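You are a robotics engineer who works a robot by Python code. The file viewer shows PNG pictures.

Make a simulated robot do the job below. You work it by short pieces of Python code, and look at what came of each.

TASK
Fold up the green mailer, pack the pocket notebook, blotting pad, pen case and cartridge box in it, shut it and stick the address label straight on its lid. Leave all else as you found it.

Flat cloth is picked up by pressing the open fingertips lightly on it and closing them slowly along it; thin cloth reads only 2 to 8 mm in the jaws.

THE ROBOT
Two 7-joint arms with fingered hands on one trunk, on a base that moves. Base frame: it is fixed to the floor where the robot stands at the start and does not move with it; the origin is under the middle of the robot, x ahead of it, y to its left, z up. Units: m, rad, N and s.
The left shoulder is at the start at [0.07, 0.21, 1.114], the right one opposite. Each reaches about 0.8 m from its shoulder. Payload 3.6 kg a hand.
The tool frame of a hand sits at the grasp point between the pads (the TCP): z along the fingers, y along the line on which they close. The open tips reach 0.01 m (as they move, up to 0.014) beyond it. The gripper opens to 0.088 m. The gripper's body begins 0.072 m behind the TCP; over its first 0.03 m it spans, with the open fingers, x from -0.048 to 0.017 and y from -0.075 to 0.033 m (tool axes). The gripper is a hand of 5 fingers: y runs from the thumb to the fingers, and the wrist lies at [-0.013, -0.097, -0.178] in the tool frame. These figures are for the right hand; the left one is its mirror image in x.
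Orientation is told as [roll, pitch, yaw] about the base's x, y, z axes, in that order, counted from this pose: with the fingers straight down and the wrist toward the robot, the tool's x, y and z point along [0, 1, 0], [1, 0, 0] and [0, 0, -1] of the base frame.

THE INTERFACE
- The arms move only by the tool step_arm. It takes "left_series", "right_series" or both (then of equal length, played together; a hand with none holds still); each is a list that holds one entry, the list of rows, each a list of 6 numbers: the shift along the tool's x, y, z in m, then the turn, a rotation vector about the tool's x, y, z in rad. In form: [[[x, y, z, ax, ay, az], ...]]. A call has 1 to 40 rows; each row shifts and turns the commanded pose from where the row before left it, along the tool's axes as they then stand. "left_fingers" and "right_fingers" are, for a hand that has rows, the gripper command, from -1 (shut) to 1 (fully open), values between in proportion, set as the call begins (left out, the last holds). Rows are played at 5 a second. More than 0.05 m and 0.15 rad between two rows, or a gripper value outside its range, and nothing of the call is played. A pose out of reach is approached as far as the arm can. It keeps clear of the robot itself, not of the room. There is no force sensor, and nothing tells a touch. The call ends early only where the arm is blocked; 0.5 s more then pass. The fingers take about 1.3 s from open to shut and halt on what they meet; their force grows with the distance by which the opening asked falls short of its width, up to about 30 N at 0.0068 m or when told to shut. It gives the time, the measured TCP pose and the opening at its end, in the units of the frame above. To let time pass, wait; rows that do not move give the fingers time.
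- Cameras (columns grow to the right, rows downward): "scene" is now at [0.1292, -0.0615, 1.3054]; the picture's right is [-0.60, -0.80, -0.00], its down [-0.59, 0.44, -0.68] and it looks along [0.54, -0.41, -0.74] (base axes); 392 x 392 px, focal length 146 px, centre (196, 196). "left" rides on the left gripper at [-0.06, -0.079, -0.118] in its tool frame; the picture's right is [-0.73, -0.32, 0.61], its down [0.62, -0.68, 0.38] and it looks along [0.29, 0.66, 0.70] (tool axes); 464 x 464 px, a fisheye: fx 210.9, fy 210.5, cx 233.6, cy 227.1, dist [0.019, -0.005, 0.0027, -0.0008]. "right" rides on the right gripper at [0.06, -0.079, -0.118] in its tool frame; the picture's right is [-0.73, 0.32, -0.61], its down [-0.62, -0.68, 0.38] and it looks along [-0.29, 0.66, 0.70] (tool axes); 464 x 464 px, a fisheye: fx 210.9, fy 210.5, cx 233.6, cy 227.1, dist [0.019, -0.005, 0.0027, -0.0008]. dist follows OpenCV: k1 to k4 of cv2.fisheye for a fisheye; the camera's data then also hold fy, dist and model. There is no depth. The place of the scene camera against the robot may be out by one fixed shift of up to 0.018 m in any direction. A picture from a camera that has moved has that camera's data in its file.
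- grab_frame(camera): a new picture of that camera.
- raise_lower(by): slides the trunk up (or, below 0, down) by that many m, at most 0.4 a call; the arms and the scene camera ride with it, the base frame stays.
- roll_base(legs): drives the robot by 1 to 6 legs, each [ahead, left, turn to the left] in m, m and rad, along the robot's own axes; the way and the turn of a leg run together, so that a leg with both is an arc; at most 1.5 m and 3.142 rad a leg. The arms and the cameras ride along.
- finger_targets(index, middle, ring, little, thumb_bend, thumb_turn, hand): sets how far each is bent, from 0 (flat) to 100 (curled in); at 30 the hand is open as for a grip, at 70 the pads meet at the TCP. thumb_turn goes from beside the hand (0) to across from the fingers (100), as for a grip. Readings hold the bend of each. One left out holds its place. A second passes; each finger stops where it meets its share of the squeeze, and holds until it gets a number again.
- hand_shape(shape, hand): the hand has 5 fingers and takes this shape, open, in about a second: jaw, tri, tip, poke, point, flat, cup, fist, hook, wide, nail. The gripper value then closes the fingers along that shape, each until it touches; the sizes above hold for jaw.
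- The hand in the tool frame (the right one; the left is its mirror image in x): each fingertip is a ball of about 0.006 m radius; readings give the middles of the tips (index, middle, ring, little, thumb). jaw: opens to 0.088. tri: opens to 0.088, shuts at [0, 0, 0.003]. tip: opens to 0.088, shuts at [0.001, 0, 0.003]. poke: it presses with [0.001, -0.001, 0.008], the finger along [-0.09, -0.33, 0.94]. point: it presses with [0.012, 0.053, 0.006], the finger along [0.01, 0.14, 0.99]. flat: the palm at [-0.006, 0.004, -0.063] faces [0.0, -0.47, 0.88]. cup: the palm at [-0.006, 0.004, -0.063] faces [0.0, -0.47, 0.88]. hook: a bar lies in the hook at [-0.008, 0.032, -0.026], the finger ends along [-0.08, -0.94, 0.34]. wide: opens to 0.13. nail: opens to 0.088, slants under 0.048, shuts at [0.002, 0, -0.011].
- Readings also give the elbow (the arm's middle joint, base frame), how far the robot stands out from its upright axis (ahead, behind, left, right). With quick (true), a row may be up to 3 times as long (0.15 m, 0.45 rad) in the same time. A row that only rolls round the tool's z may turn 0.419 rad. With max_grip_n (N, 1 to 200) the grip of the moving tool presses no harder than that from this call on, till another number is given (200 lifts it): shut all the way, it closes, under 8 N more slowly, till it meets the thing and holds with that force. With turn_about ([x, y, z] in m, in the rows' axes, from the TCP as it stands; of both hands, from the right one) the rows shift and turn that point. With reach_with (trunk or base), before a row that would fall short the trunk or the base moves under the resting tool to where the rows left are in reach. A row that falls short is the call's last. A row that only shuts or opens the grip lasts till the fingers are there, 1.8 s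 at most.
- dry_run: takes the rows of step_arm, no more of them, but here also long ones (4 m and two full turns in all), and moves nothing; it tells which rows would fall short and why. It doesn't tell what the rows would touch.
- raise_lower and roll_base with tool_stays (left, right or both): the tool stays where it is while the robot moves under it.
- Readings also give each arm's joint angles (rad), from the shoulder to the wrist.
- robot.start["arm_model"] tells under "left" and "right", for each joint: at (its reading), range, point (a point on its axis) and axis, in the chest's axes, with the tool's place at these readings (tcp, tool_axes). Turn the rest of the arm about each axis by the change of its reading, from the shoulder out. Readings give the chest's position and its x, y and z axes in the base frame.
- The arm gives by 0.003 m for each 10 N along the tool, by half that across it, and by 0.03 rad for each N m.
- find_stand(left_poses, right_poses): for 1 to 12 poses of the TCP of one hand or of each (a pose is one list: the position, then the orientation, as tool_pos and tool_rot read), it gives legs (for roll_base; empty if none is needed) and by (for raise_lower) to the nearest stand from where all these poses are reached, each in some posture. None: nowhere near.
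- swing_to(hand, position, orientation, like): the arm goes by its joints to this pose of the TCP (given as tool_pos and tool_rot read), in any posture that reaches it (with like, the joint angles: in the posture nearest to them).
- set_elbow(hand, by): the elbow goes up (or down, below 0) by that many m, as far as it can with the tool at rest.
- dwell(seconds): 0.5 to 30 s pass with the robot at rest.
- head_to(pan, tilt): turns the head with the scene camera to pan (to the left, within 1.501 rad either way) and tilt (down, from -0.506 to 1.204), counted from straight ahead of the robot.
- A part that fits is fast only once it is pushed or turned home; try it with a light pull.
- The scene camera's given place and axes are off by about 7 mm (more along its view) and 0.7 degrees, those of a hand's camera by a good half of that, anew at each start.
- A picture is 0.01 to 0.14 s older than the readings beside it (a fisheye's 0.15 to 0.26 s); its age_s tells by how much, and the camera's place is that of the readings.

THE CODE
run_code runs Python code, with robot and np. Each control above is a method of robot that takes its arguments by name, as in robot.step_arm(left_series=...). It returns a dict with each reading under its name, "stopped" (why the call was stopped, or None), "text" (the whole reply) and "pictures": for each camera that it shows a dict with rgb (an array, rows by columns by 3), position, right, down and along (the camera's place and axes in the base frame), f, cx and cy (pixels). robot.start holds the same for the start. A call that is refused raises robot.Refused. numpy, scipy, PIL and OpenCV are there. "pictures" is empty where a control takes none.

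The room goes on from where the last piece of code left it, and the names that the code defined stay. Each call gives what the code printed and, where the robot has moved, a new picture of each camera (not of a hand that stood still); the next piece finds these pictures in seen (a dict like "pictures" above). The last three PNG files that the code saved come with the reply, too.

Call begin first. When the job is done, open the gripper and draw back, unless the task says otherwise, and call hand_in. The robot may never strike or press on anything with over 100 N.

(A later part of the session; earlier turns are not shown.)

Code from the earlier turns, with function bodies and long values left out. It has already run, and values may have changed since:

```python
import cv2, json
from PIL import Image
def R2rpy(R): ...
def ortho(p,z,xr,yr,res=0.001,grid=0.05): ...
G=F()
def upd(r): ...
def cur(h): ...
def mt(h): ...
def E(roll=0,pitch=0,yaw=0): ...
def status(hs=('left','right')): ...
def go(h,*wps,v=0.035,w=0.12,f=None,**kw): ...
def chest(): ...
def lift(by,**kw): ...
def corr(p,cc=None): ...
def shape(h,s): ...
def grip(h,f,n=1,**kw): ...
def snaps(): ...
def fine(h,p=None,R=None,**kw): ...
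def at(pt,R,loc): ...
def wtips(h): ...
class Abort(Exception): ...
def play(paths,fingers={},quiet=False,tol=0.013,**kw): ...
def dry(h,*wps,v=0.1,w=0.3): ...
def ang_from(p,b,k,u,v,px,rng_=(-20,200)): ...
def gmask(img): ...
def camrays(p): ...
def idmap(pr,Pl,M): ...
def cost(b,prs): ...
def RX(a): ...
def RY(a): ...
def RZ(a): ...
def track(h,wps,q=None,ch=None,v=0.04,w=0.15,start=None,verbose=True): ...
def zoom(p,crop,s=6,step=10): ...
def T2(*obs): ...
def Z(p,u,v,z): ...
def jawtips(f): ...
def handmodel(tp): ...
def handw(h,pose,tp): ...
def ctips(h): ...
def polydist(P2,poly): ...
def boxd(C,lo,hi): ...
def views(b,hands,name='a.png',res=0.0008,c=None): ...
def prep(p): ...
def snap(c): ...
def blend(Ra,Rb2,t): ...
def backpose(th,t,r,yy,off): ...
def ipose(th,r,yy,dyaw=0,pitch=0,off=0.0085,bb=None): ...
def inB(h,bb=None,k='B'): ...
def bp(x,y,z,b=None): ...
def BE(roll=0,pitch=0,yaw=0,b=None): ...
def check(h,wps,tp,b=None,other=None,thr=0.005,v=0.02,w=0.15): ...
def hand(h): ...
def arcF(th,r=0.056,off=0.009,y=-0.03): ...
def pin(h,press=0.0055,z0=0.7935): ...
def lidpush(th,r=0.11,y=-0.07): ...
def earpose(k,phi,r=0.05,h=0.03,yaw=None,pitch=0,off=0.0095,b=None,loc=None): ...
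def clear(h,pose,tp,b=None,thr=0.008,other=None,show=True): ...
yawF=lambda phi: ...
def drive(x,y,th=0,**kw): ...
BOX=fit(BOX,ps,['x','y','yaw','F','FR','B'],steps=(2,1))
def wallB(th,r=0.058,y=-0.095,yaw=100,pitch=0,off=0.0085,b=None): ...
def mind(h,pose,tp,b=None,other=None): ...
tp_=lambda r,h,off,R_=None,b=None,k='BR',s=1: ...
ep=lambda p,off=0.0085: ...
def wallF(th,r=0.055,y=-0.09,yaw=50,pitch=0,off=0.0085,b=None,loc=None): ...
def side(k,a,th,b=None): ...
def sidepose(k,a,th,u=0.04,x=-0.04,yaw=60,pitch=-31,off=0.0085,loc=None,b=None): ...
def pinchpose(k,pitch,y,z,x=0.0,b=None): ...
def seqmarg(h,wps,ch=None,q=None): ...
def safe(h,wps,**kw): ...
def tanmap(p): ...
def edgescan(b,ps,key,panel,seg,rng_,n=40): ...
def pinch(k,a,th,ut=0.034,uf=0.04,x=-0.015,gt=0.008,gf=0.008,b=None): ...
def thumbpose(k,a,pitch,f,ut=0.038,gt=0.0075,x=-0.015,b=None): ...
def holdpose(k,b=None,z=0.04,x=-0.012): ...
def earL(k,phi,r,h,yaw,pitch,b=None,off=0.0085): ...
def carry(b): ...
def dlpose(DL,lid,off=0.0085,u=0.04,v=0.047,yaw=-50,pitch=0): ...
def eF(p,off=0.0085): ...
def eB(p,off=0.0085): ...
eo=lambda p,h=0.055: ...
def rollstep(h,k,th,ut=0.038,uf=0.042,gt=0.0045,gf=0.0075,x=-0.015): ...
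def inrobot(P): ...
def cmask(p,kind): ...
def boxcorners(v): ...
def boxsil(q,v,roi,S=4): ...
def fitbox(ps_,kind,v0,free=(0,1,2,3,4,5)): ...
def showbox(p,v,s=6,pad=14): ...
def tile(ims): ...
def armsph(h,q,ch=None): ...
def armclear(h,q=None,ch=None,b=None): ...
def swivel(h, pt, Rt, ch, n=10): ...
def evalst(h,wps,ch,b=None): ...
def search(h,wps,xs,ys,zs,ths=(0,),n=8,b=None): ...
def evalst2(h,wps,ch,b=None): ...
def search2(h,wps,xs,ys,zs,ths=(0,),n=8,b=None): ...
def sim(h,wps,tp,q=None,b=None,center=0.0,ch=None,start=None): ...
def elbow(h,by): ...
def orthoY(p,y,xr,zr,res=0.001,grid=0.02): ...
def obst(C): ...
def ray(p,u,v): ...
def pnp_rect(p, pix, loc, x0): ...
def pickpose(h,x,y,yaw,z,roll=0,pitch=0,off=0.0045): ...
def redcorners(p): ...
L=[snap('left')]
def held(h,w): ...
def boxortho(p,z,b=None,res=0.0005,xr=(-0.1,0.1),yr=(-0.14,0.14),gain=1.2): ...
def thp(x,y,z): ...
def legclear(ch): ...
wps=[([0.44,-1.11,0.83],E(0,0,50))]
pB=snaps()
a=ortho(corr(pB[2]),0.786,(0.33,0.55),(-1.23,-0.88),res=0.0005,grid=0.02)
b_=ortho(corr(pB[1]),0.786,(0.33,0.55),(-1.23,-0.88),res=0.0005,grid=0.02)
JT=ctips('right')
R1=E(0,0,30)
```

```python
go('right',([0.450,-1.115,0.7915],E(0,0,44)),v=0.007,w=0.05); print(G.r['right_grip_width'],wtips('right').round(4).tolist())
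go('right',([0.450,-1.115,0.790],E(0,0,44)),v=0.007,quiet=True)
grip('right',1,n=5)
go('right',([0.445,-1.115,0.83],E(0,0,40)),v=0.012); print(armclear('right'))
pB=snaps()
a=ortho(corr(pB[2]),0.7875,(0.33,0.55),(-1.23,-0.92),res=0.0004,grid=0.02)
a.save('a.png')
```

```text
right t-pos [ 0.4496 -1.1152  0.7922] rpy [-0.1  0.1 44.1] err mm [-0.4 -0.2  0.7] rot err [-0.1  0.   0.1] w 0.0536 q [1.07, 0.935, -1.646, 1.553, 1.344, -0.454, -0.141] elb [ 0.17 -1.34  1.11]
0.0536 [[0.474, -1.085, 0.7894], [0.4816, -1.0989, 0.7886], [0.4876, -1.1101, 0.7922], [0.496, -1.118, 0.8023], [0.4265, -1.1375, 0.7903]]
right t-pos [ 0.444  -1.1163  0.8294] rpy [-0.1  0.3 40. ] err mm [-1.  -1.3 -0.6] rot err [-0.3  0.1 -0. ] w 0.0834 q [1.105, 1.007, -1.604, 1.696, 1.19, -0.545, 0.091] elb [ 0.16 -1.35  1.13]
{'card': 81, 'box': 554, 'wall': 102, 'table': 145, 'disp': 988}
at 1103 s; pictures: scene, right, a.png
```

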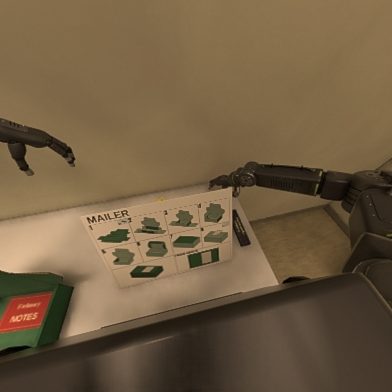

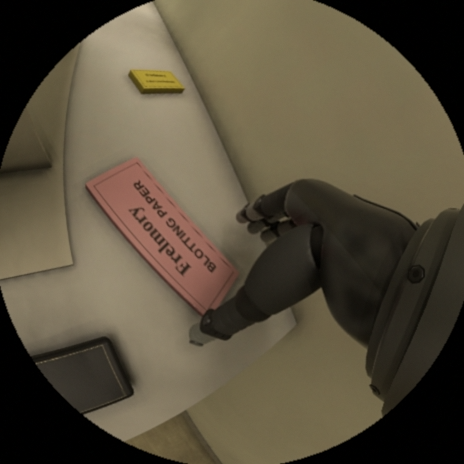

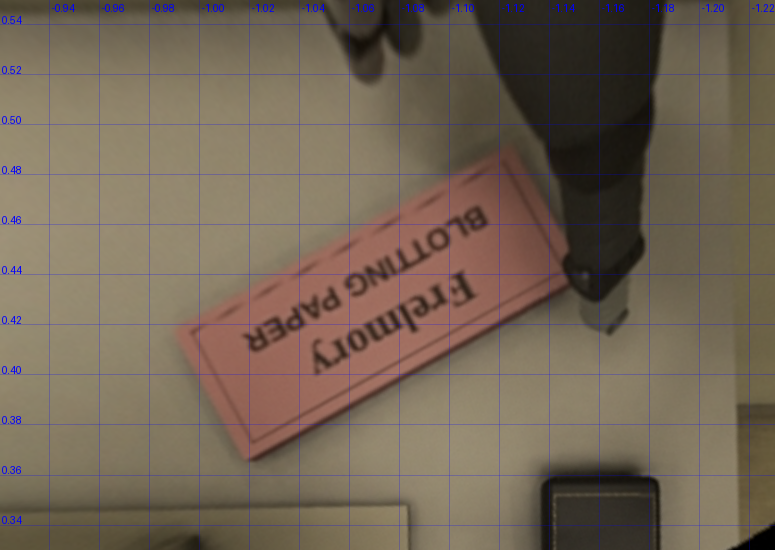

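```python
def colcorners(p,kind,dirs):
    m=(cmask(p,kind)>0.5).astype(np.uint8); m=cv2.morphologyEx(m,cv2.MORPH_OPEN,np.ones((2,2),np.uint8))
    n,lab,st,_=cv2.connectedComponentsWithStats(m); keep=[i for i in range(1,n) if st[i,4]>150]
    ys,xs=np.nonzero(np.isin(lab,keep)); P=np.c_[xs,ys].astype(float); out=[]
    for d in dirs:
        s=P@np.array(d); k=s>s.max()-2.0; out.append(P[k].mean(0))
    return np.round(out,1).tolist()
P1,RN=pickpose('right',0.429,-1.071,28.9,0.7878,3,-1)
sim('right',[(P1+[0,0,0.02],RN),(P1,RN)],JT)
grip('right',0.8,n=2,max_grip_n=8)
go('right',(P1+[0,0,0.02],RN),v=0.012,quiet=True); fine('right'); go('right',(P1,RN),v=0.005); print(wtips('right').round(4).tolist())
grip('right',-0.2,n=8,max_grip_n=8); print(G.r['right_grip_width'],wtips('right').round(4).tolist()); status(['right'])
DIRS=((-1,-0.3),(0.1,-1),(0.3,1))
L=[snap('right')]; print(colcorners(L[0],'pad',DIRS))
go('right',(P1+[0,0,0.012],RN),v=0.004,quiet=True)
for i in range(5):
    L.append(snap('right')); print(G.r['time_s'],G.r['right_grip_width'],colcorners(L[-1],'pad',DIRS),(ctips('right')*1000).round(1).tolist())
    if i<4: upd(robot.dwell(seconds=5))
Image.fromarray(np.hstack([cv2.resize(p['rgb'][150:400,90:320],None,fx=2.7,fy=2.7,interpolation=cv2.INTER_CUBIC) for p in (L[0],L[1],L[-1])])).save('a.png')
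```

```text
0 ok [ 0.95  0.93 -1.51  1.78  0.74 -0.62  0.65] marg 0.73 arm {'card': 37} hand {'table': 19, 'card': 35, 'stand': 34, 'wall': 38}
1 ok [ 0.92  0.91 -1.52  1.73  0.71 -0.58  0.66] marg 0.79 arm {'card': 42} hand {'table': -1, 'stand': 30}
right t-pos [ 0.4267 -1.0685  0.7901] rpy [ 3.  -1.3 28.9] err mm [-0.2 -1.5  2.3] rot err [ 0.2 -0.3  0. ] w 0.0803 q [0.916, 0.911, -1.515, 1.742, 0.698, -0.586, 0.668] elb [ 0.16 -1.33  1.08]
[[0.4609, -1.0435, 0.7875], [0.4707, -1.0537, 0.7884], [0.4783, -1.0663, 0.7886], [0.4828, -1.0782, 0.804], [0.3854, -1.0911, 0.7868]]
0.053 [[0.4522, -1.0483, 0.788], [0.4588, -1.0615, 0.7868], [0.4645, -1.0737, 0.7905], [0.4691, -1.0876, 0.7987], [0.3948, -1.0848, 0.7879]]
right t-pos [ 0.4263 -1.0683  0.7906] rpy [ 2.9 -1.  28.9] err mm [-0.6 -1.3  2.8] rot err [-0.1 -0.  -0. ] w 0.053 q [0.92, 0.911, -1.515, 1.744, 0.703, -0.592, 0.665] elb [ 0.16 -1.33  1.08]
Traceback (most recent call last):
  File "code189", line 14, in <module>
    L=[snap('right')]; print(colcorners(L[0],'pad',DIRS))
                             ~~~~~~~~~~^^^^^^^^^^^^^^^^^
  File "code189", line 2, in colcorners
    m=(cmask(p,kind)>0.5).astype(np.uint8); m=cv2.morphologyEx(m,cv2.MORPH_OPEN,np.ones((2,2),np.uint8))
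       ~~~~~^^^^^^^^
  File "code146", line 8, in cmask
    return np.clip(m,0,1)
                   ^
UnboundLocalError: cannot access local variable 'm' where it is not associated with a value
at 1109 s; pictures: scene, right
```

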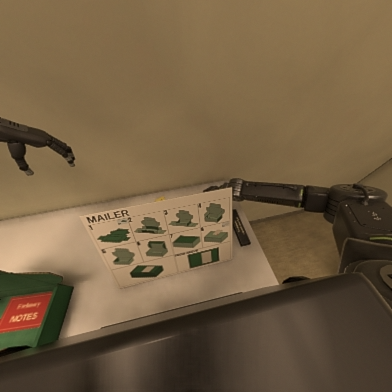

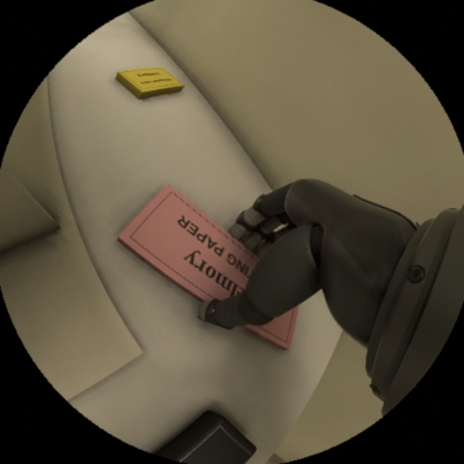

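```python
def colcorners(p,kind,dirs):
    im=p['rgb'].astype(float); R_,G_,B_=im[...,0],im[...,1],im[...,2]
    m={'pad':(R_>1.3*G_)&(R_>70),'cart':(B_<0.5*G_)&(G_>60)&(R_>G_)}[kind].astype(np.uint8); m=cv2.morphologyEx(m,cv2.MORPH_OPEN,np.ones((2,2),np.uint8))
    n,lab,st,_=cv2.connectedComponentsWithStats(m); keep=[i for i in range(1,n) if st[i,4]>150]
    ys,xs=np.nonzero(np.isin(lab,keep)); P=np.c_[xs,ys].astype(float); out=[]
    for d in dirs:
        s=P@np.array(d); k=s>s.max()-2.0; out.append(P[k].mean(0))
    return np.round(out,1).tolist()
go('right',(P1+[0,0,-0.002],RN),v=0.002); print(wtips('right').round(4).tolist())
DIRS=((-1,0.1),(0.1,-1),(0.5,1))
L=[snap('right')]; print(colcorners(L[0],'pad',DIRS))
go('right',(P1+[0,0,0.012],RN),v=0.004)
for i in range(5):
    L.append(snap('right')); print(G.r['time_s'],G.r['right_grip_width'],colcorners(L[-1],'pad',DIRS),(ctips('right')*1000).round(1).tolist())
    if i<4: upd(robot.dwell(seconds=5))
Image.fromarray(np.hstack([cv2.resize(p['rgb'][150:400,90:320],None,fx=2.7,fy=2.7,interpolation=cv2.INTER_CUBIC) for p in (L[0],L[1],L[-1])])).save('a.png')
```

```text
right t-pos [ 0.4268 -1.0671  0.7895] rpy [ 2.9 -1.  28.9] err mm [-0.1 -0.   3.7] rot err [-0.1 -0.   0. ] w 0.0522 q [0.918, 0.908, -1.515, 1.74, 0.703, -0.593, 0.665] elb [ 0.16 -1.33  1.08]
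[[0.4526, -1.047, 0.7869], [0.4588, -1.0598, 0.7866], [0.465, -1.0724, 0.7895], [0.4696, -1.0863, 0.7976], [0.3953, -1.0835, 0.7868]]
[[120.0, 238.7], [169.8, 187.0], [288.4, 349.4]]
right t-pos [ 0.4269 -1.0665  0.7988] rpy [ 3.  -1.1 28.9] err mm [ 0.   0.6 -1. ] rot err [ 0.1 -0.1 -0. ] w 0.0541 q [0.929, 0.923, -1.508, 1.772, 0.712, -0.609, 0.667] elb [ 0.16 -1.33  1.09]
1111.0 0.0541 [[120.9, 239.2], [170.7, 184.0], [284.4, 346.4]] [[5.7, 33.7, 3.2], [-9.2, 31.8, 3.2], [-22.9, 29.4, 0.5], [-37.1, 28.3, -9.5], [-1.8, -34.4, 2.9]]
1116.0 0.0538 [[120.9, 235.2], [172.7, 182.8], [282.0, 349.2]] [[3.6, 33.0, 3.3], [-9.2, 31.8, 3.2], [-22.2, 29.7, -0.3], [-37.1, 28.3, -9.5], [1.3, -33.7, 2.1]]
1121.0 0.0359 [[124.0, 240.7], [167.8, 190.0], [284.1, 338.4]] [[4.8, 23.0, 2.9], [-9.1, 23.2, 3.0], [-23.2, 23.7, -0.3], [-36.0, 25.7, -9.2], [-1.3, -24.5, 1.4]]
1126.0 0.0359 [[124.0, 241.0], [167.5, 189.9], [283.2, 339.0]] [[4.8, 23.0, 2.9], [-9.1, 23.2, 3.0], [-23.2, 23.7, -0.3], [-36.0, 25.7, -9.2], [-1.3, -24.5, 1.4]]
1131.0 0.0359 [[124.0, 240.7], [167.8, 190.2], [284.0, 338.1]] [[4.8, 23.0, 2.9], [-9.1, 23.2, 3.0], [-23.2, 23.7, -0.3], [-36.0, 25.7, -9.2], [-1.3, -24.5, 1.4]]
at 1131 s; pictures: scene, right, a.png
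```

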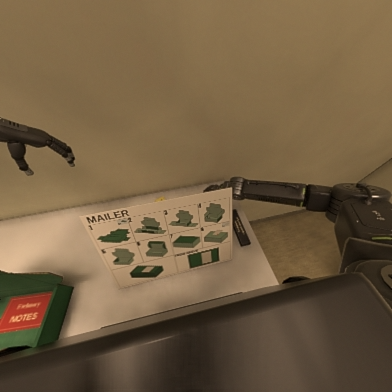

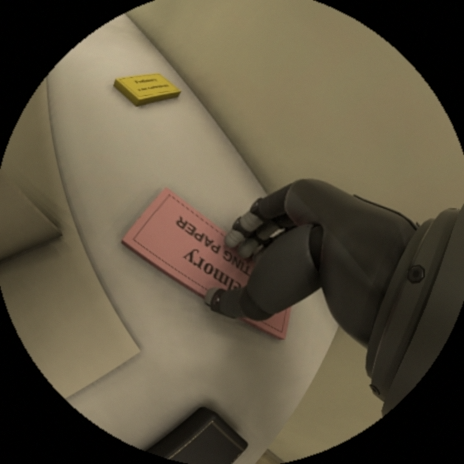

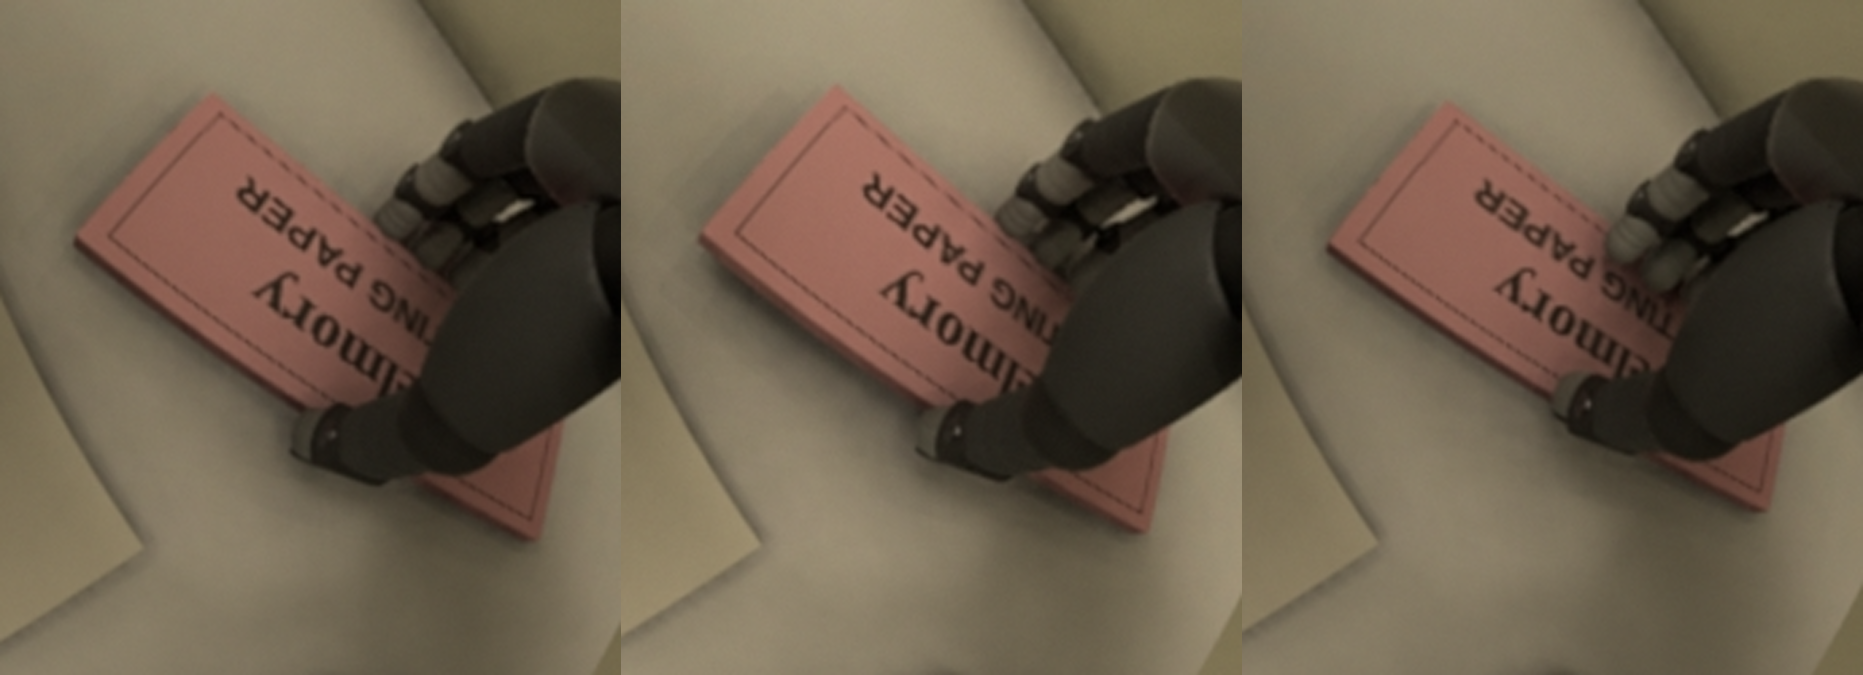

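```python
grip('right',0.8,n=3)
go('right',([0.40,-1.13,0.86],E(0,0,55)),v=0.015); print(armclear('right'))
pB=snaps()
a=ortho(corr(pB[2]),0.7875,(0.16,0.55),(-1.25,-0.95),res=0.0005,grid=0.02)
b_=ortho(corr(pB[2]),0.80,(0.16,0.55),(-1.25,-0.95),res=0.0005,grid=0.02)
Image.fromarray(np.clip(np.hstack([np.array(a),np.array(b_)])*1.4,0,255).astype(np.uint8)).save('a.png')
sim('right',[([0.428,-1.069,0.81],E(0,0,29)),([0.428,-1.069,0.79],E(0,0,29)),([0.44,-1.14,0.79],E(0,0,55)),([0.447,-1.157,0.79],E(0,0,92)),([0.395,-1.157,0.815],E(0,0,92)),([0.278,-1.157,0.79],E(0,0,92))],JT)
```

```text
right t-pos [ 0.3988 -1.1314  0.8603] rpy [-0.1 -0.2 55.2] err mm [-1.2 -1.4  0.3] rot err [ 0.1 -0.1  0.2] w 0.0786 q [1.23, 1.157, -1.705, 1.833, 1.571, -0.56, -0.415] elb [ 0.14 -1.38  1.16]
{'card': 87, 'box': 553, 'wall': 134, 'table': 176, 'disp': 988}
0 ok [ 1.04  0.93 -1.61  1.8   0.69 -0.65  0.73] marg 0.69 arm {'card': 30} hand {'table': 20, 'card': 28, 'stand': 30}
1 ok [ 1.    0.9  -1.62  1.75  0.65 -0.61  0.74] marg 0.77 arm {'card': 36} hand {'table': 0, 'card': 35, 'stand': 27}
2 ok [ 1.21  0.95 -1.85  1.47  1.95 -0.43 -0.81] marg 0.61 arm {'card': 54, 'wall': 91} hand {'table': 0}
3 ok [ 1.12  0.78 -1.62  1.04  2.21 -1.05 -1.69] marg 0.37 arm {'wall': 40} hand {'table': 0, 'wall': 39}
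4 ok [ 1.15  0.99 -1.66  1.41  2.14 -0.94 -1.54] marg 0.41 arm {'wall': 57} hand {'table': 9}
5 ok [ 1.04  1.25 -1.75  1.82  2.   -0.7  -1.48] marg 0.51 arm {'card': 98} hand {'table': 0, 'stand': 8}
at 1134 s; pictures: scene, right, a.png
```

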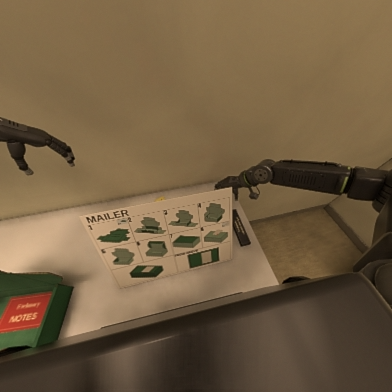

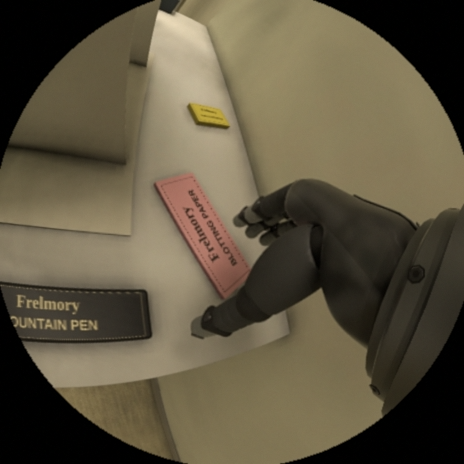

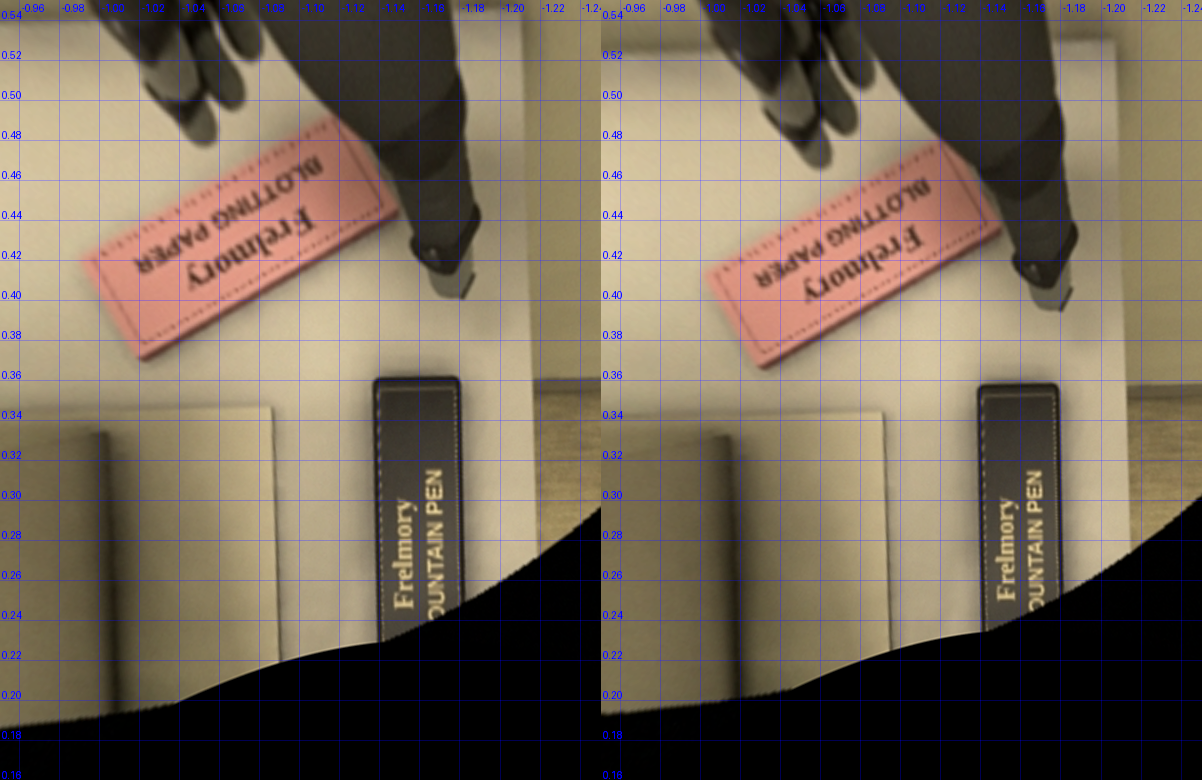

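```python
P1,RN=pickpose('right',0.4325,-1.070,29.7,0.7875,2,-1)
go('right',(P1+[0,0,0.025],RN),v=0.015,quiet=True); fine('right'); go('right',(P1,RN),v=0.005,quiet=True)
grip('right',-0.2,n=7,max_grip_n=6); print(G.r['right_grip_width'],wtips('right').round(4).tolist())
a1=pickpose('right',0.446,-1.10,52,0.790,2,-1); a2=pickpose('right',0.4465,-1.158,90,0.790,2,-1)
go('right',a1,a2,v=0.008,w=0.08); print(G.r['right_grip_width'],wtips('right').round(4).tolist()); print(armclear('right'))
go('right',(a2[0]-[0,0,0.0025],a2[1]),v=0.003,quiet=True)
grip('right',0.7,n=4)
p=snap('right'); a=ortho(corr(p),0.7875,(0.28,0.55),(-1.25,-1.05),res=0.0004,grid=0.02); Image.fromarray(np.clip(np.array(a)*1.4,0,255).astype(np.uint8)).save('a.png')
```

```text
0.0545 [[0.4557, -1.0443, 0.787], [0.4624, -1.057, 0.7878], [0.4682, -1.0701, 0.7904], [0.4736, -1.0824, 0.8001], [0.3999, -1.0826, 0.7868]]
right t-pos [ 0.4413 -1.1557  0.7897] rpy [ 1.7 -0.8 90.1] err mm [-0.7  2.3 -0.3] rot err [-0.2 -0.3  0.1] w 0.0534 q [1.045, 0.799, -1.497, 1.077, 2.128, -1.07, -1.616] elb [ 0.2  -1.31  1.1 ]
0.0534 [[0.4356, -1.1228, 0.7865], [0.4518, -1.1226, 0.7868], [0.4644, -1.1224, 0.7879], [0.4777, -1.1257, 0.7993], [0.4416, -1.1885, 0.7869]]
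{'card': 140, 'box': 554, 'wall': 45, 'table': 106, 'disp': 989}
at 1146 s; pictures: scene, right, a.png
```

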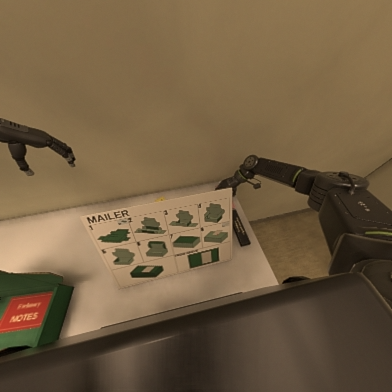

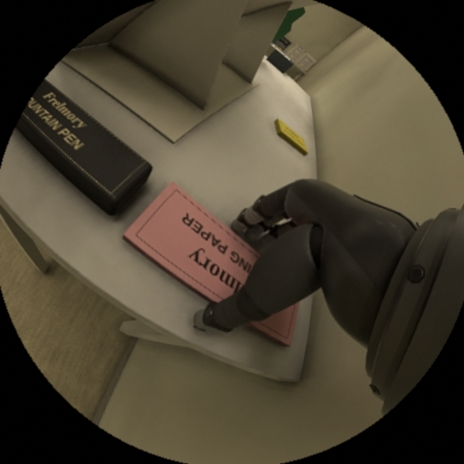

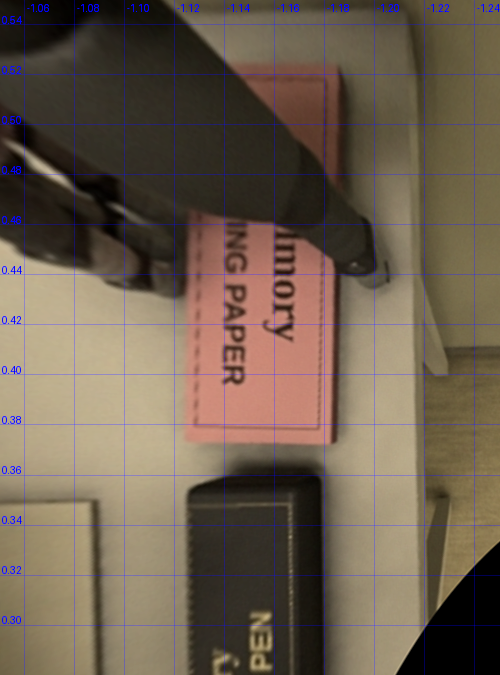

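```python
P2,R2=pickpose('right',0.448,-1.1555,90,0.7865,2,-1)
go('right',(P2,R2),v=0.004,quiet=True)
grip('right',-0.2,n=6,max_grip_n=6); print(G.r['right_grip_width'],wtips('right').round(4).tolist())
R3=RY(12)@R2
go('right',(P2+[0,0,0.008],R2),v=0.004,quiet=True) if False else None
path=[(P2+[0,0,0.006],R2),(P2+[0,0,0.015],RY(4)@R2),(P2+[-0.002,-0.001,0.025],RY(8)@R2),(P2+[-0.012,-0.002,0.030],R3),(P2+[-0.030,-0.003,0.030],R3),(P2+[-0.048,-0.004,0.029],R3),(P2+[-0.060,-0.004,0.026],R3),(P2+[-0.063,-0.004,0.021],R3),(P2+[-0.063,-0.004,0.0185],R3)]
play({'right':path}); print(G.r['right_grip_width'])
grip('right',0.75,n=4)
```

```text
0.0591 [[0.4371, -1.1226, 0.786], [0.4516, -1.1195, 0.7865], [0.465, -1.1232, 0.7883], [0.4775, -1.1225, 0.7984], [0.4421, -1.1904, 0.7862]]
right t-pos [ 0.3788 -1.1582  0.8067] rpy [14.  -0.6 90. ] err mm [-1.7  1.3  1.7] rot err [-0.3 -0.   0.2] w 0.057 q [1.061, 0.899, -1.552, 1.246, 2.14, -1.175, -1.436] elb [ 0.18 -1.33  1.11]
0.057
at 1153 s; pictures: scene, right
```

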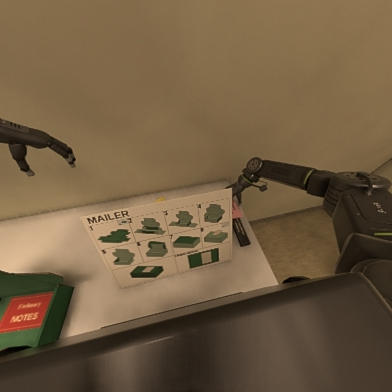

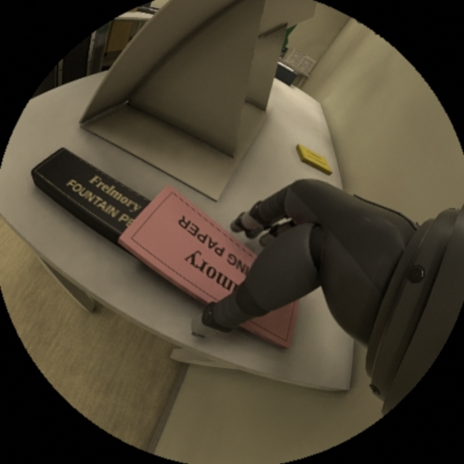

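```python
pc,Rc=cur('right'); R4=RY(10)@R2
P4=np.array([pc[0]-0.001,-1.1588,0.7945])
go('right',(P4,R4),v=0.004); print(wtips('right').round(4).tolist())
grip('right',-0.2,n=7,max_grip_n=9); print(G.r['right_grip_width'],(ctips('right')*1000).round(1).tolist())
L=[snap('right')]; print(colcorners(L[0],'pad',DIRS))
go('right',(P4+[0,0,0.010],R4),v=0.004)
for i in range(5):
    L.append(snap('right')); print(G.r['time_s'],G.r['right_grip_width'],colcorners(L[-1],'pad',DIRS),(ctips('right')*1000).round(1).tolist())
    if i<4: upd(robot.dwell(seconds=5))
Image.fromarray(np.hstack([cv2.resize(p['rgb'][150:400,90:320],None,fx=2.7,fy=2.7,interpolation=cv2.INTER_CUBIC) for p in (L[0],L[1],L[-1])])).save('a.png')
```

```text
right t-pos [ 0.3767 -1.1579  0.7964] rpy [12.1 -0.7 90. ] err mm [-2.8  0.9  1.9] rot err [-0.3  0.1  0.1] w 0.0798 q [1.068, 0.908, -1.597, 1.262, 2.159, -1.114, -1.471] elb [ 0.18 -1.33  1.11]
[[0.3711, -1.1164, 0.7936], [0.3852, -1.1136, 0.7923], [0.4003, -1.1131, 0.7902], [0.4147, -1.1153, 0.8028], [0.3765, -1.202, 0.7938]]
0.0435 [[5.8, 30.7, 2.7], [-8.9, 24.5, 3.5], [-23.2, 24.1, 0.3], [-36.1, 28.5, -10.6], [1.0, -30.5, 2.3]]
[[134.8, 216.7], [195.5, 169.8], [294.8, 357.7]]
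right t-pos [ 0.3779 -1.1569  0.8054] rpy [12.  -0.7 90. ] err mm [-1.6  1.9  0.9] rot err [-0.3  0.   0.1] w 0.0434 q [1.082, 0.925, -1.592, 1.297, 2.152, -1.121, -1.445] elb [ 0.18 -1.33  1.11]
1157.2 0.0434 [[134.7, 217.0], [195.7, 169.9], [295.0, 359.1]] [[5.8, 30.7, 2.7], [-8.8, 23.0, 4.2], [-23.2, 24.1, 0.3], [-36.1, 28.5, -10.6], [1.0, -30.5, 2.3]]
1162.2 0.0434 [[134.0, 217.6], [195.0, 169.8], [295.4, 357.4]] [[5.8, 30.7, 2.7], [-8.8, 23.0, 4.2], [-23.2, 24.1, 0.3], [-35.8, 29.3, -10.7], [1.0, -30.5, 2.3]]
1167.2 0.0434 [[133.9, 217.9], [194.7, 169.8], [295.4, 357.4]] [[5.8, 30.7, 2.7], [-8.8, 23.0, 4.2], [-23.2, 24.1, 0.3], [-35.4, 29.1, -10.1], [1.0, -30.5, 2.3]]
1172.2 0.0434 [[134.1, 218.2], [195.2, 170.1], [296.4, 357.4]] [[5.8, 30.7, 2.7], [-8.8, 23.0, 4.2], [-23.2, 24.1, 0.3], [-34.4, 29.0, -11.2], [1.0, -30.5, 2.3]]
1177.2 0.0437 [[134.8, 219.0], [195.2, 170.8], [297.1, 357.4]] [[4.0, 29.7, 2.8], [-9.6, 23.6, 2.2], [-22.8, 23.8, 1.1], [-36.3, 29.1, -9.8], [-0.3, -31.7, 2.0]]
at 1177 s; pictures: scene, right, a.png
```

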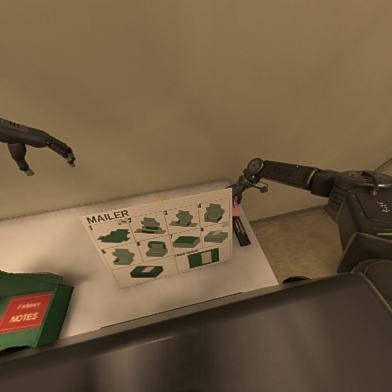

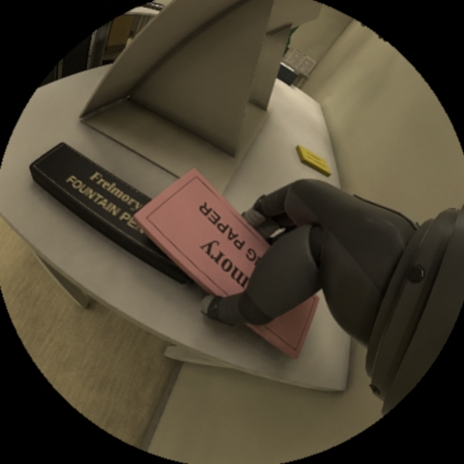

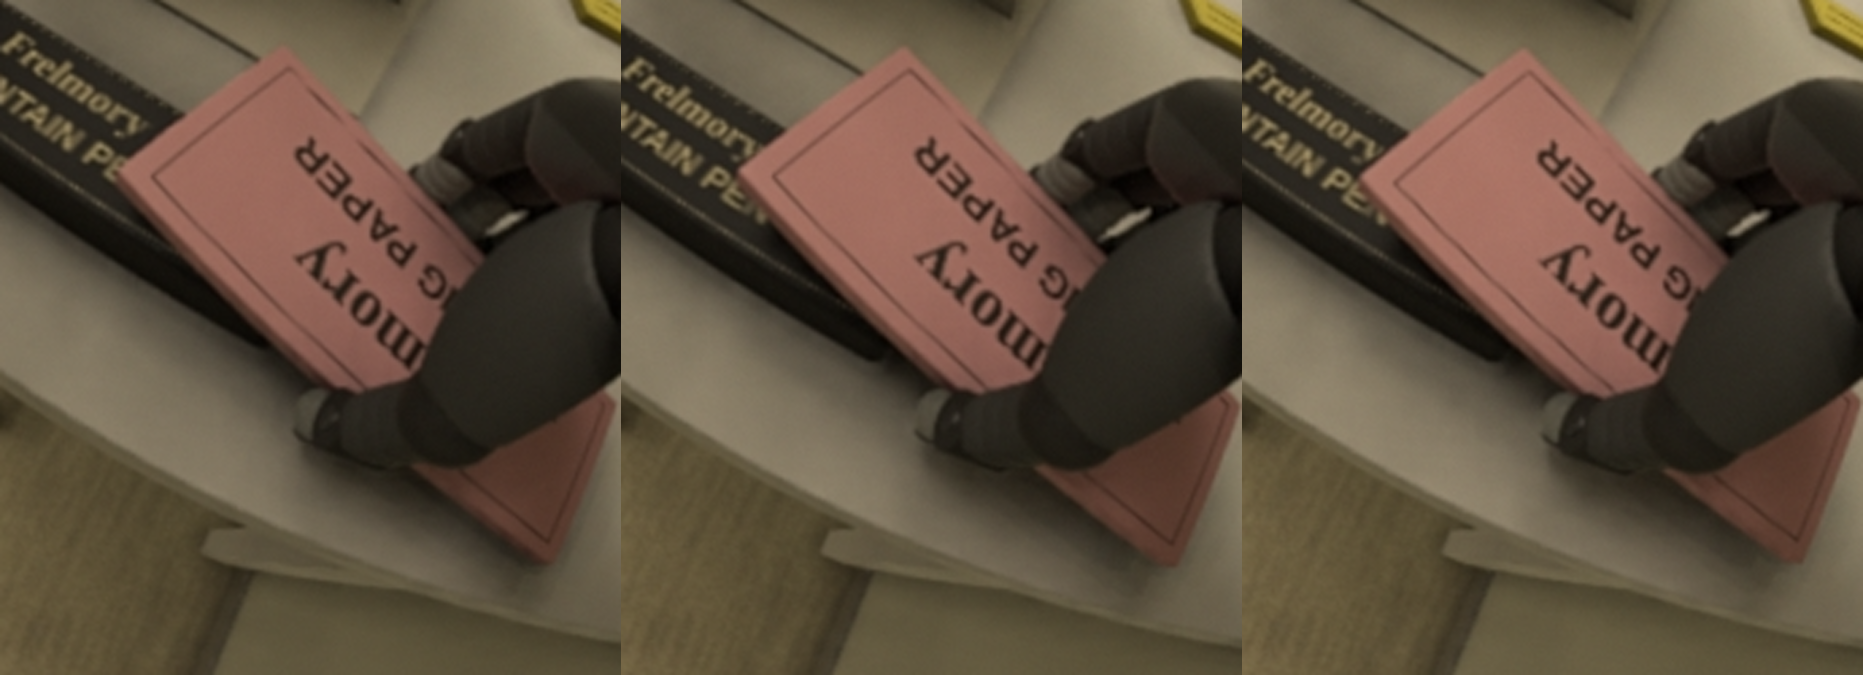

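```python
pix=np.array([[118,178],[282,49],[617,402],[560,558]])/2.7+[90,150]-0.31
loc=[[-0.075,-0.029,0],[-0.075,0.029,0],[0.075,0.029,0],[0.075,-0.029,0]]
x,e=pnp_rect(L[-1],pix,loc,[0.385,-1.158,0.82,0,10,-8]); print(x.round(4),e)
pm,Rm=mt('right'); Rpad=RZ(x[5])@RY(x[4])@RX(x[3]); padrel=(Rm.T@(x[:3]-pm),Rm.T@Rpad); print(padrel[0].round(4),padrel[1].round(3))
print('tips in pad frame',((wtips('right')-x[:3])@Rpad).round(4))
def handfor(rel_,pos,Robj): 
    R_=Robj@rel_[1].T; return (np.array(pos)-R_@rel_[0],R_)
# target: pad long axis along box y, lying on the notebook
tgt=handfor(padrel,bp(0.02,0,0.029,BOX),RZ(BOX['yaw']-90)); print(tgt[0].round(4),np.degrees(R2rpy(tgt[1])).round(1) if True else '')
print(mind('right',tgt,ctips('right')))
res=search('right',[(tgt[0]+[0,0,0.12],tgt[1]),tgt],(-0.36,-0.3),(-0.15,-0.25,-0.35),(1.22,1.3),n=6)
```

```text
[ 0.3904 -1.158   0.8184  4.1693 10.2549 -8.405 ] 1.073744100233057
[-0.0095 -0.0009 -0.0152] [[-0.989 -0.142  0.043]
 [-0.145  0.986 -0.086]
 [-0.031 -0.091 -0.995]]
tips in pad frame [[-0.0183  0.0266 -0.02  ]
 [-0.0039  0.0226 -0.0195]
 [ 0.0091  0.0247 -0.019 ]
 [ 0.022   0.0329 -0.0092]
 [-0.0051 -0.0332 -0.0141]]
[ 0.1459 -0.3813  0.7962] [2.5 4.9 3.8]
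{'table': 4, 'disp': 232, 'label': 235, 'card': 237, 'stand': 236, 'wall': 342, 'base': 1, 'F': 45, 'B': -4, 'FL': 77, 'FR': 83, 'BL': 84, 'BR': 78, 'L': 78, 'R': 81, 'Ls': 73, 'Rs': 74, 'Li': 73, 'Ri': 74, 'lid': 9, 'T': 92, 'DL': 79, 'DR': 73}
0.33 (-0.36, -0.15, 1.22, 0) [0.37, 0.59] {'card': 250, 'box': 50, 'wall': 410, 'table': 114, 'disp': 269} [ 1.13  1.07 -1.42  1.97  0.84 -1.04  1.  ]
0.33 (-0.36, -0.15, 1.3, 0) [0.49, 0.74] {'card': 250, 'box': 50, 'wall': 410, 'table': 114, 'disp': 269} [ 0.91  0.99 -1.37  1.82  0.67 -0.92  1.01]
0.33 (-0.3, -0.15, 1.3, 0) [0.45, 0.68] {'card': 250, 'box': 50, 'wall': 410, 'table': 114, 'disp': 269} [ 0.8   1.11 -1.36  2.04  0.54 -0.96  1.14]
0.32 (-0.3, -0.15, 1.22, 0) [0.32, 0.54] {'card': 250, 'box': 50, 'wall': 410, 'table': 114, 'disp': 269} [ 1.04  1.2  -1.4   2.2   0.75 -1.08  1.11]
0.3 (-0.36, -0.25, 1.3, 0) [0.3, 0.56] {'card': 250, 'box': 50, 'wall': 410, 'table': 114, 'disp': 269} [ 0.94  0.75 -1.42  1.82  0.56 -1.11  1.19]
0.21 (-0.36, -0.25, 1.22, 0) [0.21, 0.43] {'card': 244, 'box': 50, 'wall': 410, 'table': 114, 'disp': 269} [ 1.21  0.81 -1.52  1.96  0.75 -1.2   1.24]
at 1177 s; pictures: none, as the robot has not moved
```

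```python
def heldc(h,kind,dirs):
    c=colcorners(snap(h),kind,dirs); print('t',G.r['time_s'],'w',G.r[h+'_grip_width'],c,'pos',mt(h)[0].round(3)); return c
Rc=RZ(88)@tgt[1]
go('right',([0.378,-1.162,0.82],R4),([0.378,-1.178,0.835],Rc),v=0.008,w=0.06,quiet=True)
lift(1.30-chest()[0][2]); heldc('right','pad',DIRS); status()
drive(-0.365,-0.895,0); heldc('right','pad',DIRS); status()
wps=[([0.085,-1.15,0.925],RZ(40)@tgt[1]),([0.085,-1.10,0.925],tgt[1])]
sim('right',wps,ctips('right'))
```

```text
t 1180.8 w 0.0437 [[133.7, 218.3], [194.7, 169.2], [295.8, 357.7]] pos [ 0.376 -1.178  0.923]
left t-pos [ 0.4116 -0.6183  1.2072] rpy [  0.    9.9 -65.5] err mm [0. 0. 0.] rot err [0. 0. 0.] w 0.0689 q [2.084, 1.154, -1.901, 1.766, 2.044, -1.265, -0.569] elb [ 0.14 -0.41  1.36]
right t-pos [ 0.376  -1.1779  0.923 ] rpy [ 2.3  5.2 91.7] err mm [0. 0. 0.] rot err [0. 0. 0.] w 0.0437 q [1.162, 1.079, -1.614, 1.553, 1.977, -1.011, -1.367] elb [ 0.15 -1.36  1.23]
base [-0.3572 -0.8981 -0.009 ] chest [-0.3548 -0.8975  1.299 ] []
t 1183.9 w 0.0438 [[134.0, 217.7], [194.7, 170.8], [298.1, 358.4]] pos [ 0.09  -1.181  0.925]
left t-pos [ 0.1242 -0.6229  1.2087] rpy [ -0.    9.9 -65.4] err mm [0. 0. 0.] rot err [0. 0. 0.] w 0.0689 q [2.086, 1.154, -1.901, 1.768, 2.046, -1.267, -0.567] elb [-0.15 -0.42  1.36]
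right t-pos [ 0.0903 -1.1808  0.9249] rpy [ 2.2  5.3 91.9] err mm [0. 0. 0.] rot err [0. 0. 0.] w 0.0438 q [1.162, 1.08, -1.614, 1.555, 1.977, -1.011, -1.367] elb [-0.14 -1.37  1.23]
0 ok [ 1.19  1.2  -1.74  1.9   1.3  -0.56 -0.01] marg 0.46 arm {} hand {}
1 ok [ 1.01  1.06 -1.58  2.09  0.52 -1.02  1.28] marg 0.40 arm {} hand {}
at 1184 s; pictures: scene, right, left
```

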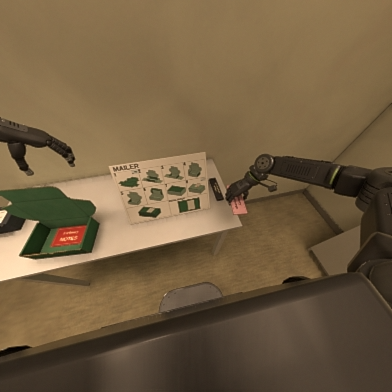

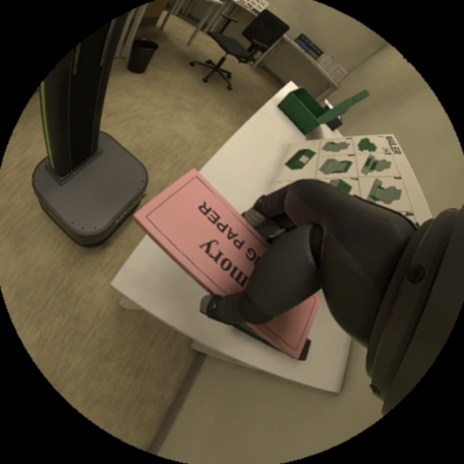

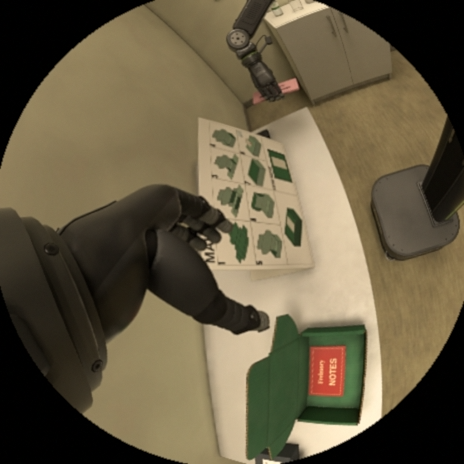

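```python
go('right',*wps,v=0.02,w=0.12,quiet=True); heldc('right','pad',DIRS)
drive(-0.36,-0.55,0); heldc('right','pad',DIRS)
drive(-0.35,-0.19,0); heldc('right','pad',DIRS); status()
tp=ctips('right')
for ro in (0,-8):
  for dx in (0.005,0.010):
    t_=handfor(padrel,bp(dx,0,0.040,BOX),RZ(BOX['yaw'])@RX(ro)@RY(-3)@RZ(-90)); print(ro,dx,np.degrees(R2rpy(t_[1])).round(1),((t_[0]+tp@t_[1].T)[:,2]-0.782).round(4),{k:v for k,v in mind('right',t_,tp).items() if v<30},{k:v for k,v in mind('right',t_,jawtips(0.6)).items() if v<30})
```

```text
t 1187.4 w 0.0431 [[134.0, 222.0], [192.2, 172.1], [303.3, 356.9]] pos [ 0.085 -1.1    0.926]
base [-0.3605 -0.5412 -0.007 ] chest [-0.3581 -0.5405  1.2969] []
t 1191.0 w 0.0431 [[21.1, 119.0], [51.8, 80.9], [301.7, 356.3]] pos [ 0.081 -0.743  0.924]
base [-0.3488 -0.1921 -0.014 ] chest [-0.3461 -0.1906  1.2975] []
t 1194.2 w 0.0431 [[130.9, 240.5], [226.8, 206.4], [300.7, 356.2]] pos [ 0.092 -0.397  0.924]
left t-pos [0.1365 0.0797 1.2077] rpy [  0.    9.9 -65.9] err mm [0. 0. 0.] rot err [0. 0. 0.] w 0.0689 q [2.087, 1.152, -1.899, 1.766, 2.047, -1.271, -0.567] elb [-0.13  0.29  1.37]
right t-pos [ 0.0916 -0.3971  0.924 ] rpy [2.6 4.8 3. ] err mm [0. 0. 0.] rot err [0. 0. 0.] w 0.0431 q [0.972, 1.061, -1.539, 2.108, 0.517, -1.037, 1.272] elb [-0.14 -0.66  1.2 ]
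0 0.005 [2.1 2.  3.8] [0.021  0.0206 0.0234 0.0328 0.0228] {'table': 16, 'base': 12, 'B': 13, 'lid': 19} {'table': 16, 'base': 12, 'F': 25, 'B': 5, 'lid': 12}
0 0.01 [2.1 2.  3.8] [0.021  0.0206 0.0234 0.0328 0.0228] {'table': 16, 'base': 12, 'B': 8, 'lid': 15} {'table': 16, 'base': 12, 'B': 0, 'lid': 9}
-8 0.005 [-5.9  3.1  3.4] [0.0184 0.0201 0.0249 0.0359 0.022 ] {'table': 14, 'base': 10, 'B': 13, 'lid': 20} {'table': 13, 'base': 10, 'F': 25, 'B': 5, 'lid': 12}
-8 0.01 [-5.9  3.1  3.4] [0.0184 0.0201 0.0249 0.0359 0.022 ] {'table': 14, 'base': 10, 'B': 8, 'lid': 15} {'table': 13, 'base': 10, 'B': 0, 'lid': 8}
at 1194 s; pictures: scene, right, left
```

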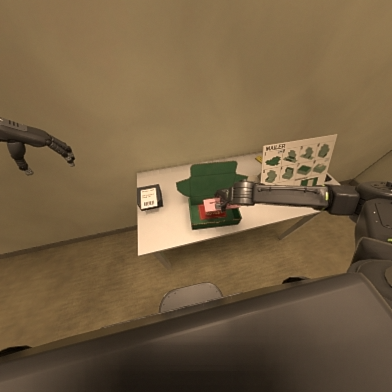

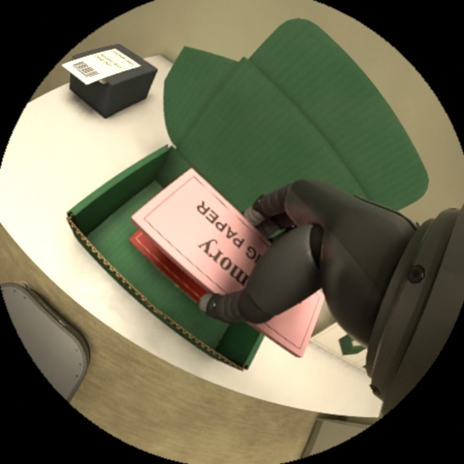

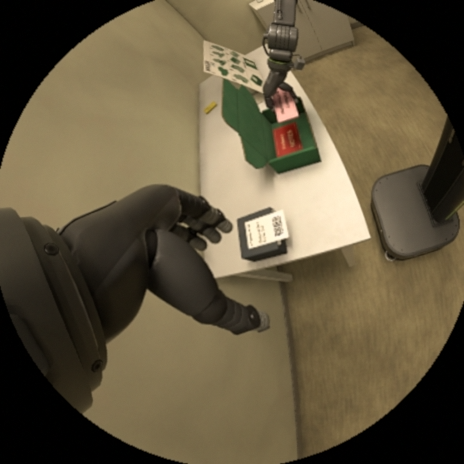

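```python
p=snap('right'); pm,Rm=mt('right')
from scipy.spatial.transform import Rotation as Rot_
e0=Rot_.from_matrix(Rm@padrel[1]).as_euler('xyz',degrees=True)
x,e=pnp_rect(p,[[131.5,217.5],[192,168.5],[322.5,293],[302,357.5]],loc,np.r_[pm+Rm@padrel[0],e0]); print(x.round(4),e)
Rpad=RZ(x[5])@RY(x[4])@RX(x[3]); padrel=(Rm.T@(x[:3]-pm),Rm.T@Rpad); print(padrel[0].round(4),padrel[1].round(3))
tp=ctips('right')
def padpose(dx,z,ro=-10): return handfor(padrel,bp(dx,0,z,BOX),RZ(BOX['yaw'])@RX(ro)@RY(-3)@RZ(-90))
for ro in (-10,0,10):
    t_=padpose(0.006,0.040,ro); print(ro,np.degrees(R2rpy(t_[1])).round(1),((t_[0]+tp@t_[1].T)[:,2]-0.782).round(4),{k:v for k,v in mind('right',t_,tp).items() if v<30},{k:v for k,v in mind('right',t_,jawtips(0.65)).items() if v<30})
```

```text
[  0.0929  -0.4057   0.9419   0.9612  -2.4485 -94.3704] 1.6653447415723122
[-0.0078 -0.0006 -0.0183] [[-0.988 -0.123  0.09 ]
 [-0.131  0.987 -0.094]
 [-0.078 -0.105 -0.991]]
-10 [-5.1  3.7  2.4] [0.0154 0.017  0.0216 0.0324 0.0195] {'table': 11, 'base': 7, 'B': 12, 'lid': 20} {'table': 10, 'base': 7, 'F': 25, 'B': 3, 'lid': 13}
0 [4.8 2.4 2.9] [0.0183 0.0173 0.0194 0.0282 0.0204] {'table': 13, 'base': 9, 'B': 12, 'lid': 20} {'table': 12, 'base': 9, 'F': 25, 'B': 3, 'lid': 13}
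10 [14.7  1.1  3.2] [0.0219 0.0183 0.0179 0.0243 0.0219] {'table': 13, 'base': 10, 'B': 12, 'lid': 19} {'table': 13, 'base': 9, 'F': 25, 'B': 3, 'lid': 13}
at 1194 s; pictures: none, as the robot has not moved
```

```python
wps=[padpose(0.003,0.125,8),padpose(0.005,0.07,14),padpose(0.005,0.045,15)]
sim('right',wps,tp)
go('right',*wps[:2],v=0.015,quiet=True); fine('right'); go('right',wps[2],v=0.006); print(wtips('right').round(4).tolist())
for f in (0.15,0.3,0.45,0.65): grip('right',f,n=2)
go('right',padpose(0.002,0.07,10),padpose(-0.005,0.17,0),v=0.02)
p=snap('right'); Image.fromarray(boxortho(p,0.021,gain=1)).save('a.png')
```

```text
0 ok [ 0.9   0.98 -1.52  1.88  0.49 -0.74  1.32] marg 0.48 arm {} hand {'lid': 21}
1 ok [ 0.78  0.92 -1.51  1.69  0.41 -0.5   1.37] marg 0.69 arm {'box': 67} hand {'base': 39, 'F': 34, 'B': 14, 'lid': 14}
2 ok [ 0.73  0.88 -1.5   1.6   0.36 -0.43  1.39] marg 0.86 arm {'box': 42} hand {'table': 18, 'base': 14, 'F': 33, 'B': 13, 'lid': 14}
right t-pos [ 0.1331 -0.3783  0.8113] rpy [19.5  0.3  3.4] err mm [ 1.4 -1.6 -1.1] rot err [-0.2 -0.1  0.1] w 0.0431 q [0.705, 0.881, -1.459, 1.606, 0.372, -0.438, 1.353] elb [-0.14 -0.62  1.13]
[[0.1642, -0.3705, 0.8098], [0.1565, -0.3841, 0.805], [0.157, -0.3985, 0.8034], [0.163, -0.4137, 0.8086], [0.1032, -0.3777, 0.8087]]
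right t-pos [ 0.1201 -0.3828  0.9344] rpy [4.9 1.9 2.8] err mm [-1.3 -2.7 -0. ] rot err [ 0.1 -0.5 -0.2] w 0.0727 q [0.977, 1.012, -1.497, 2.049, 0.517, -1.0, 1.276] elb [-0.13 -0.65  1.2 ]
at 1204 s; pictures: scene, right, a.png
```

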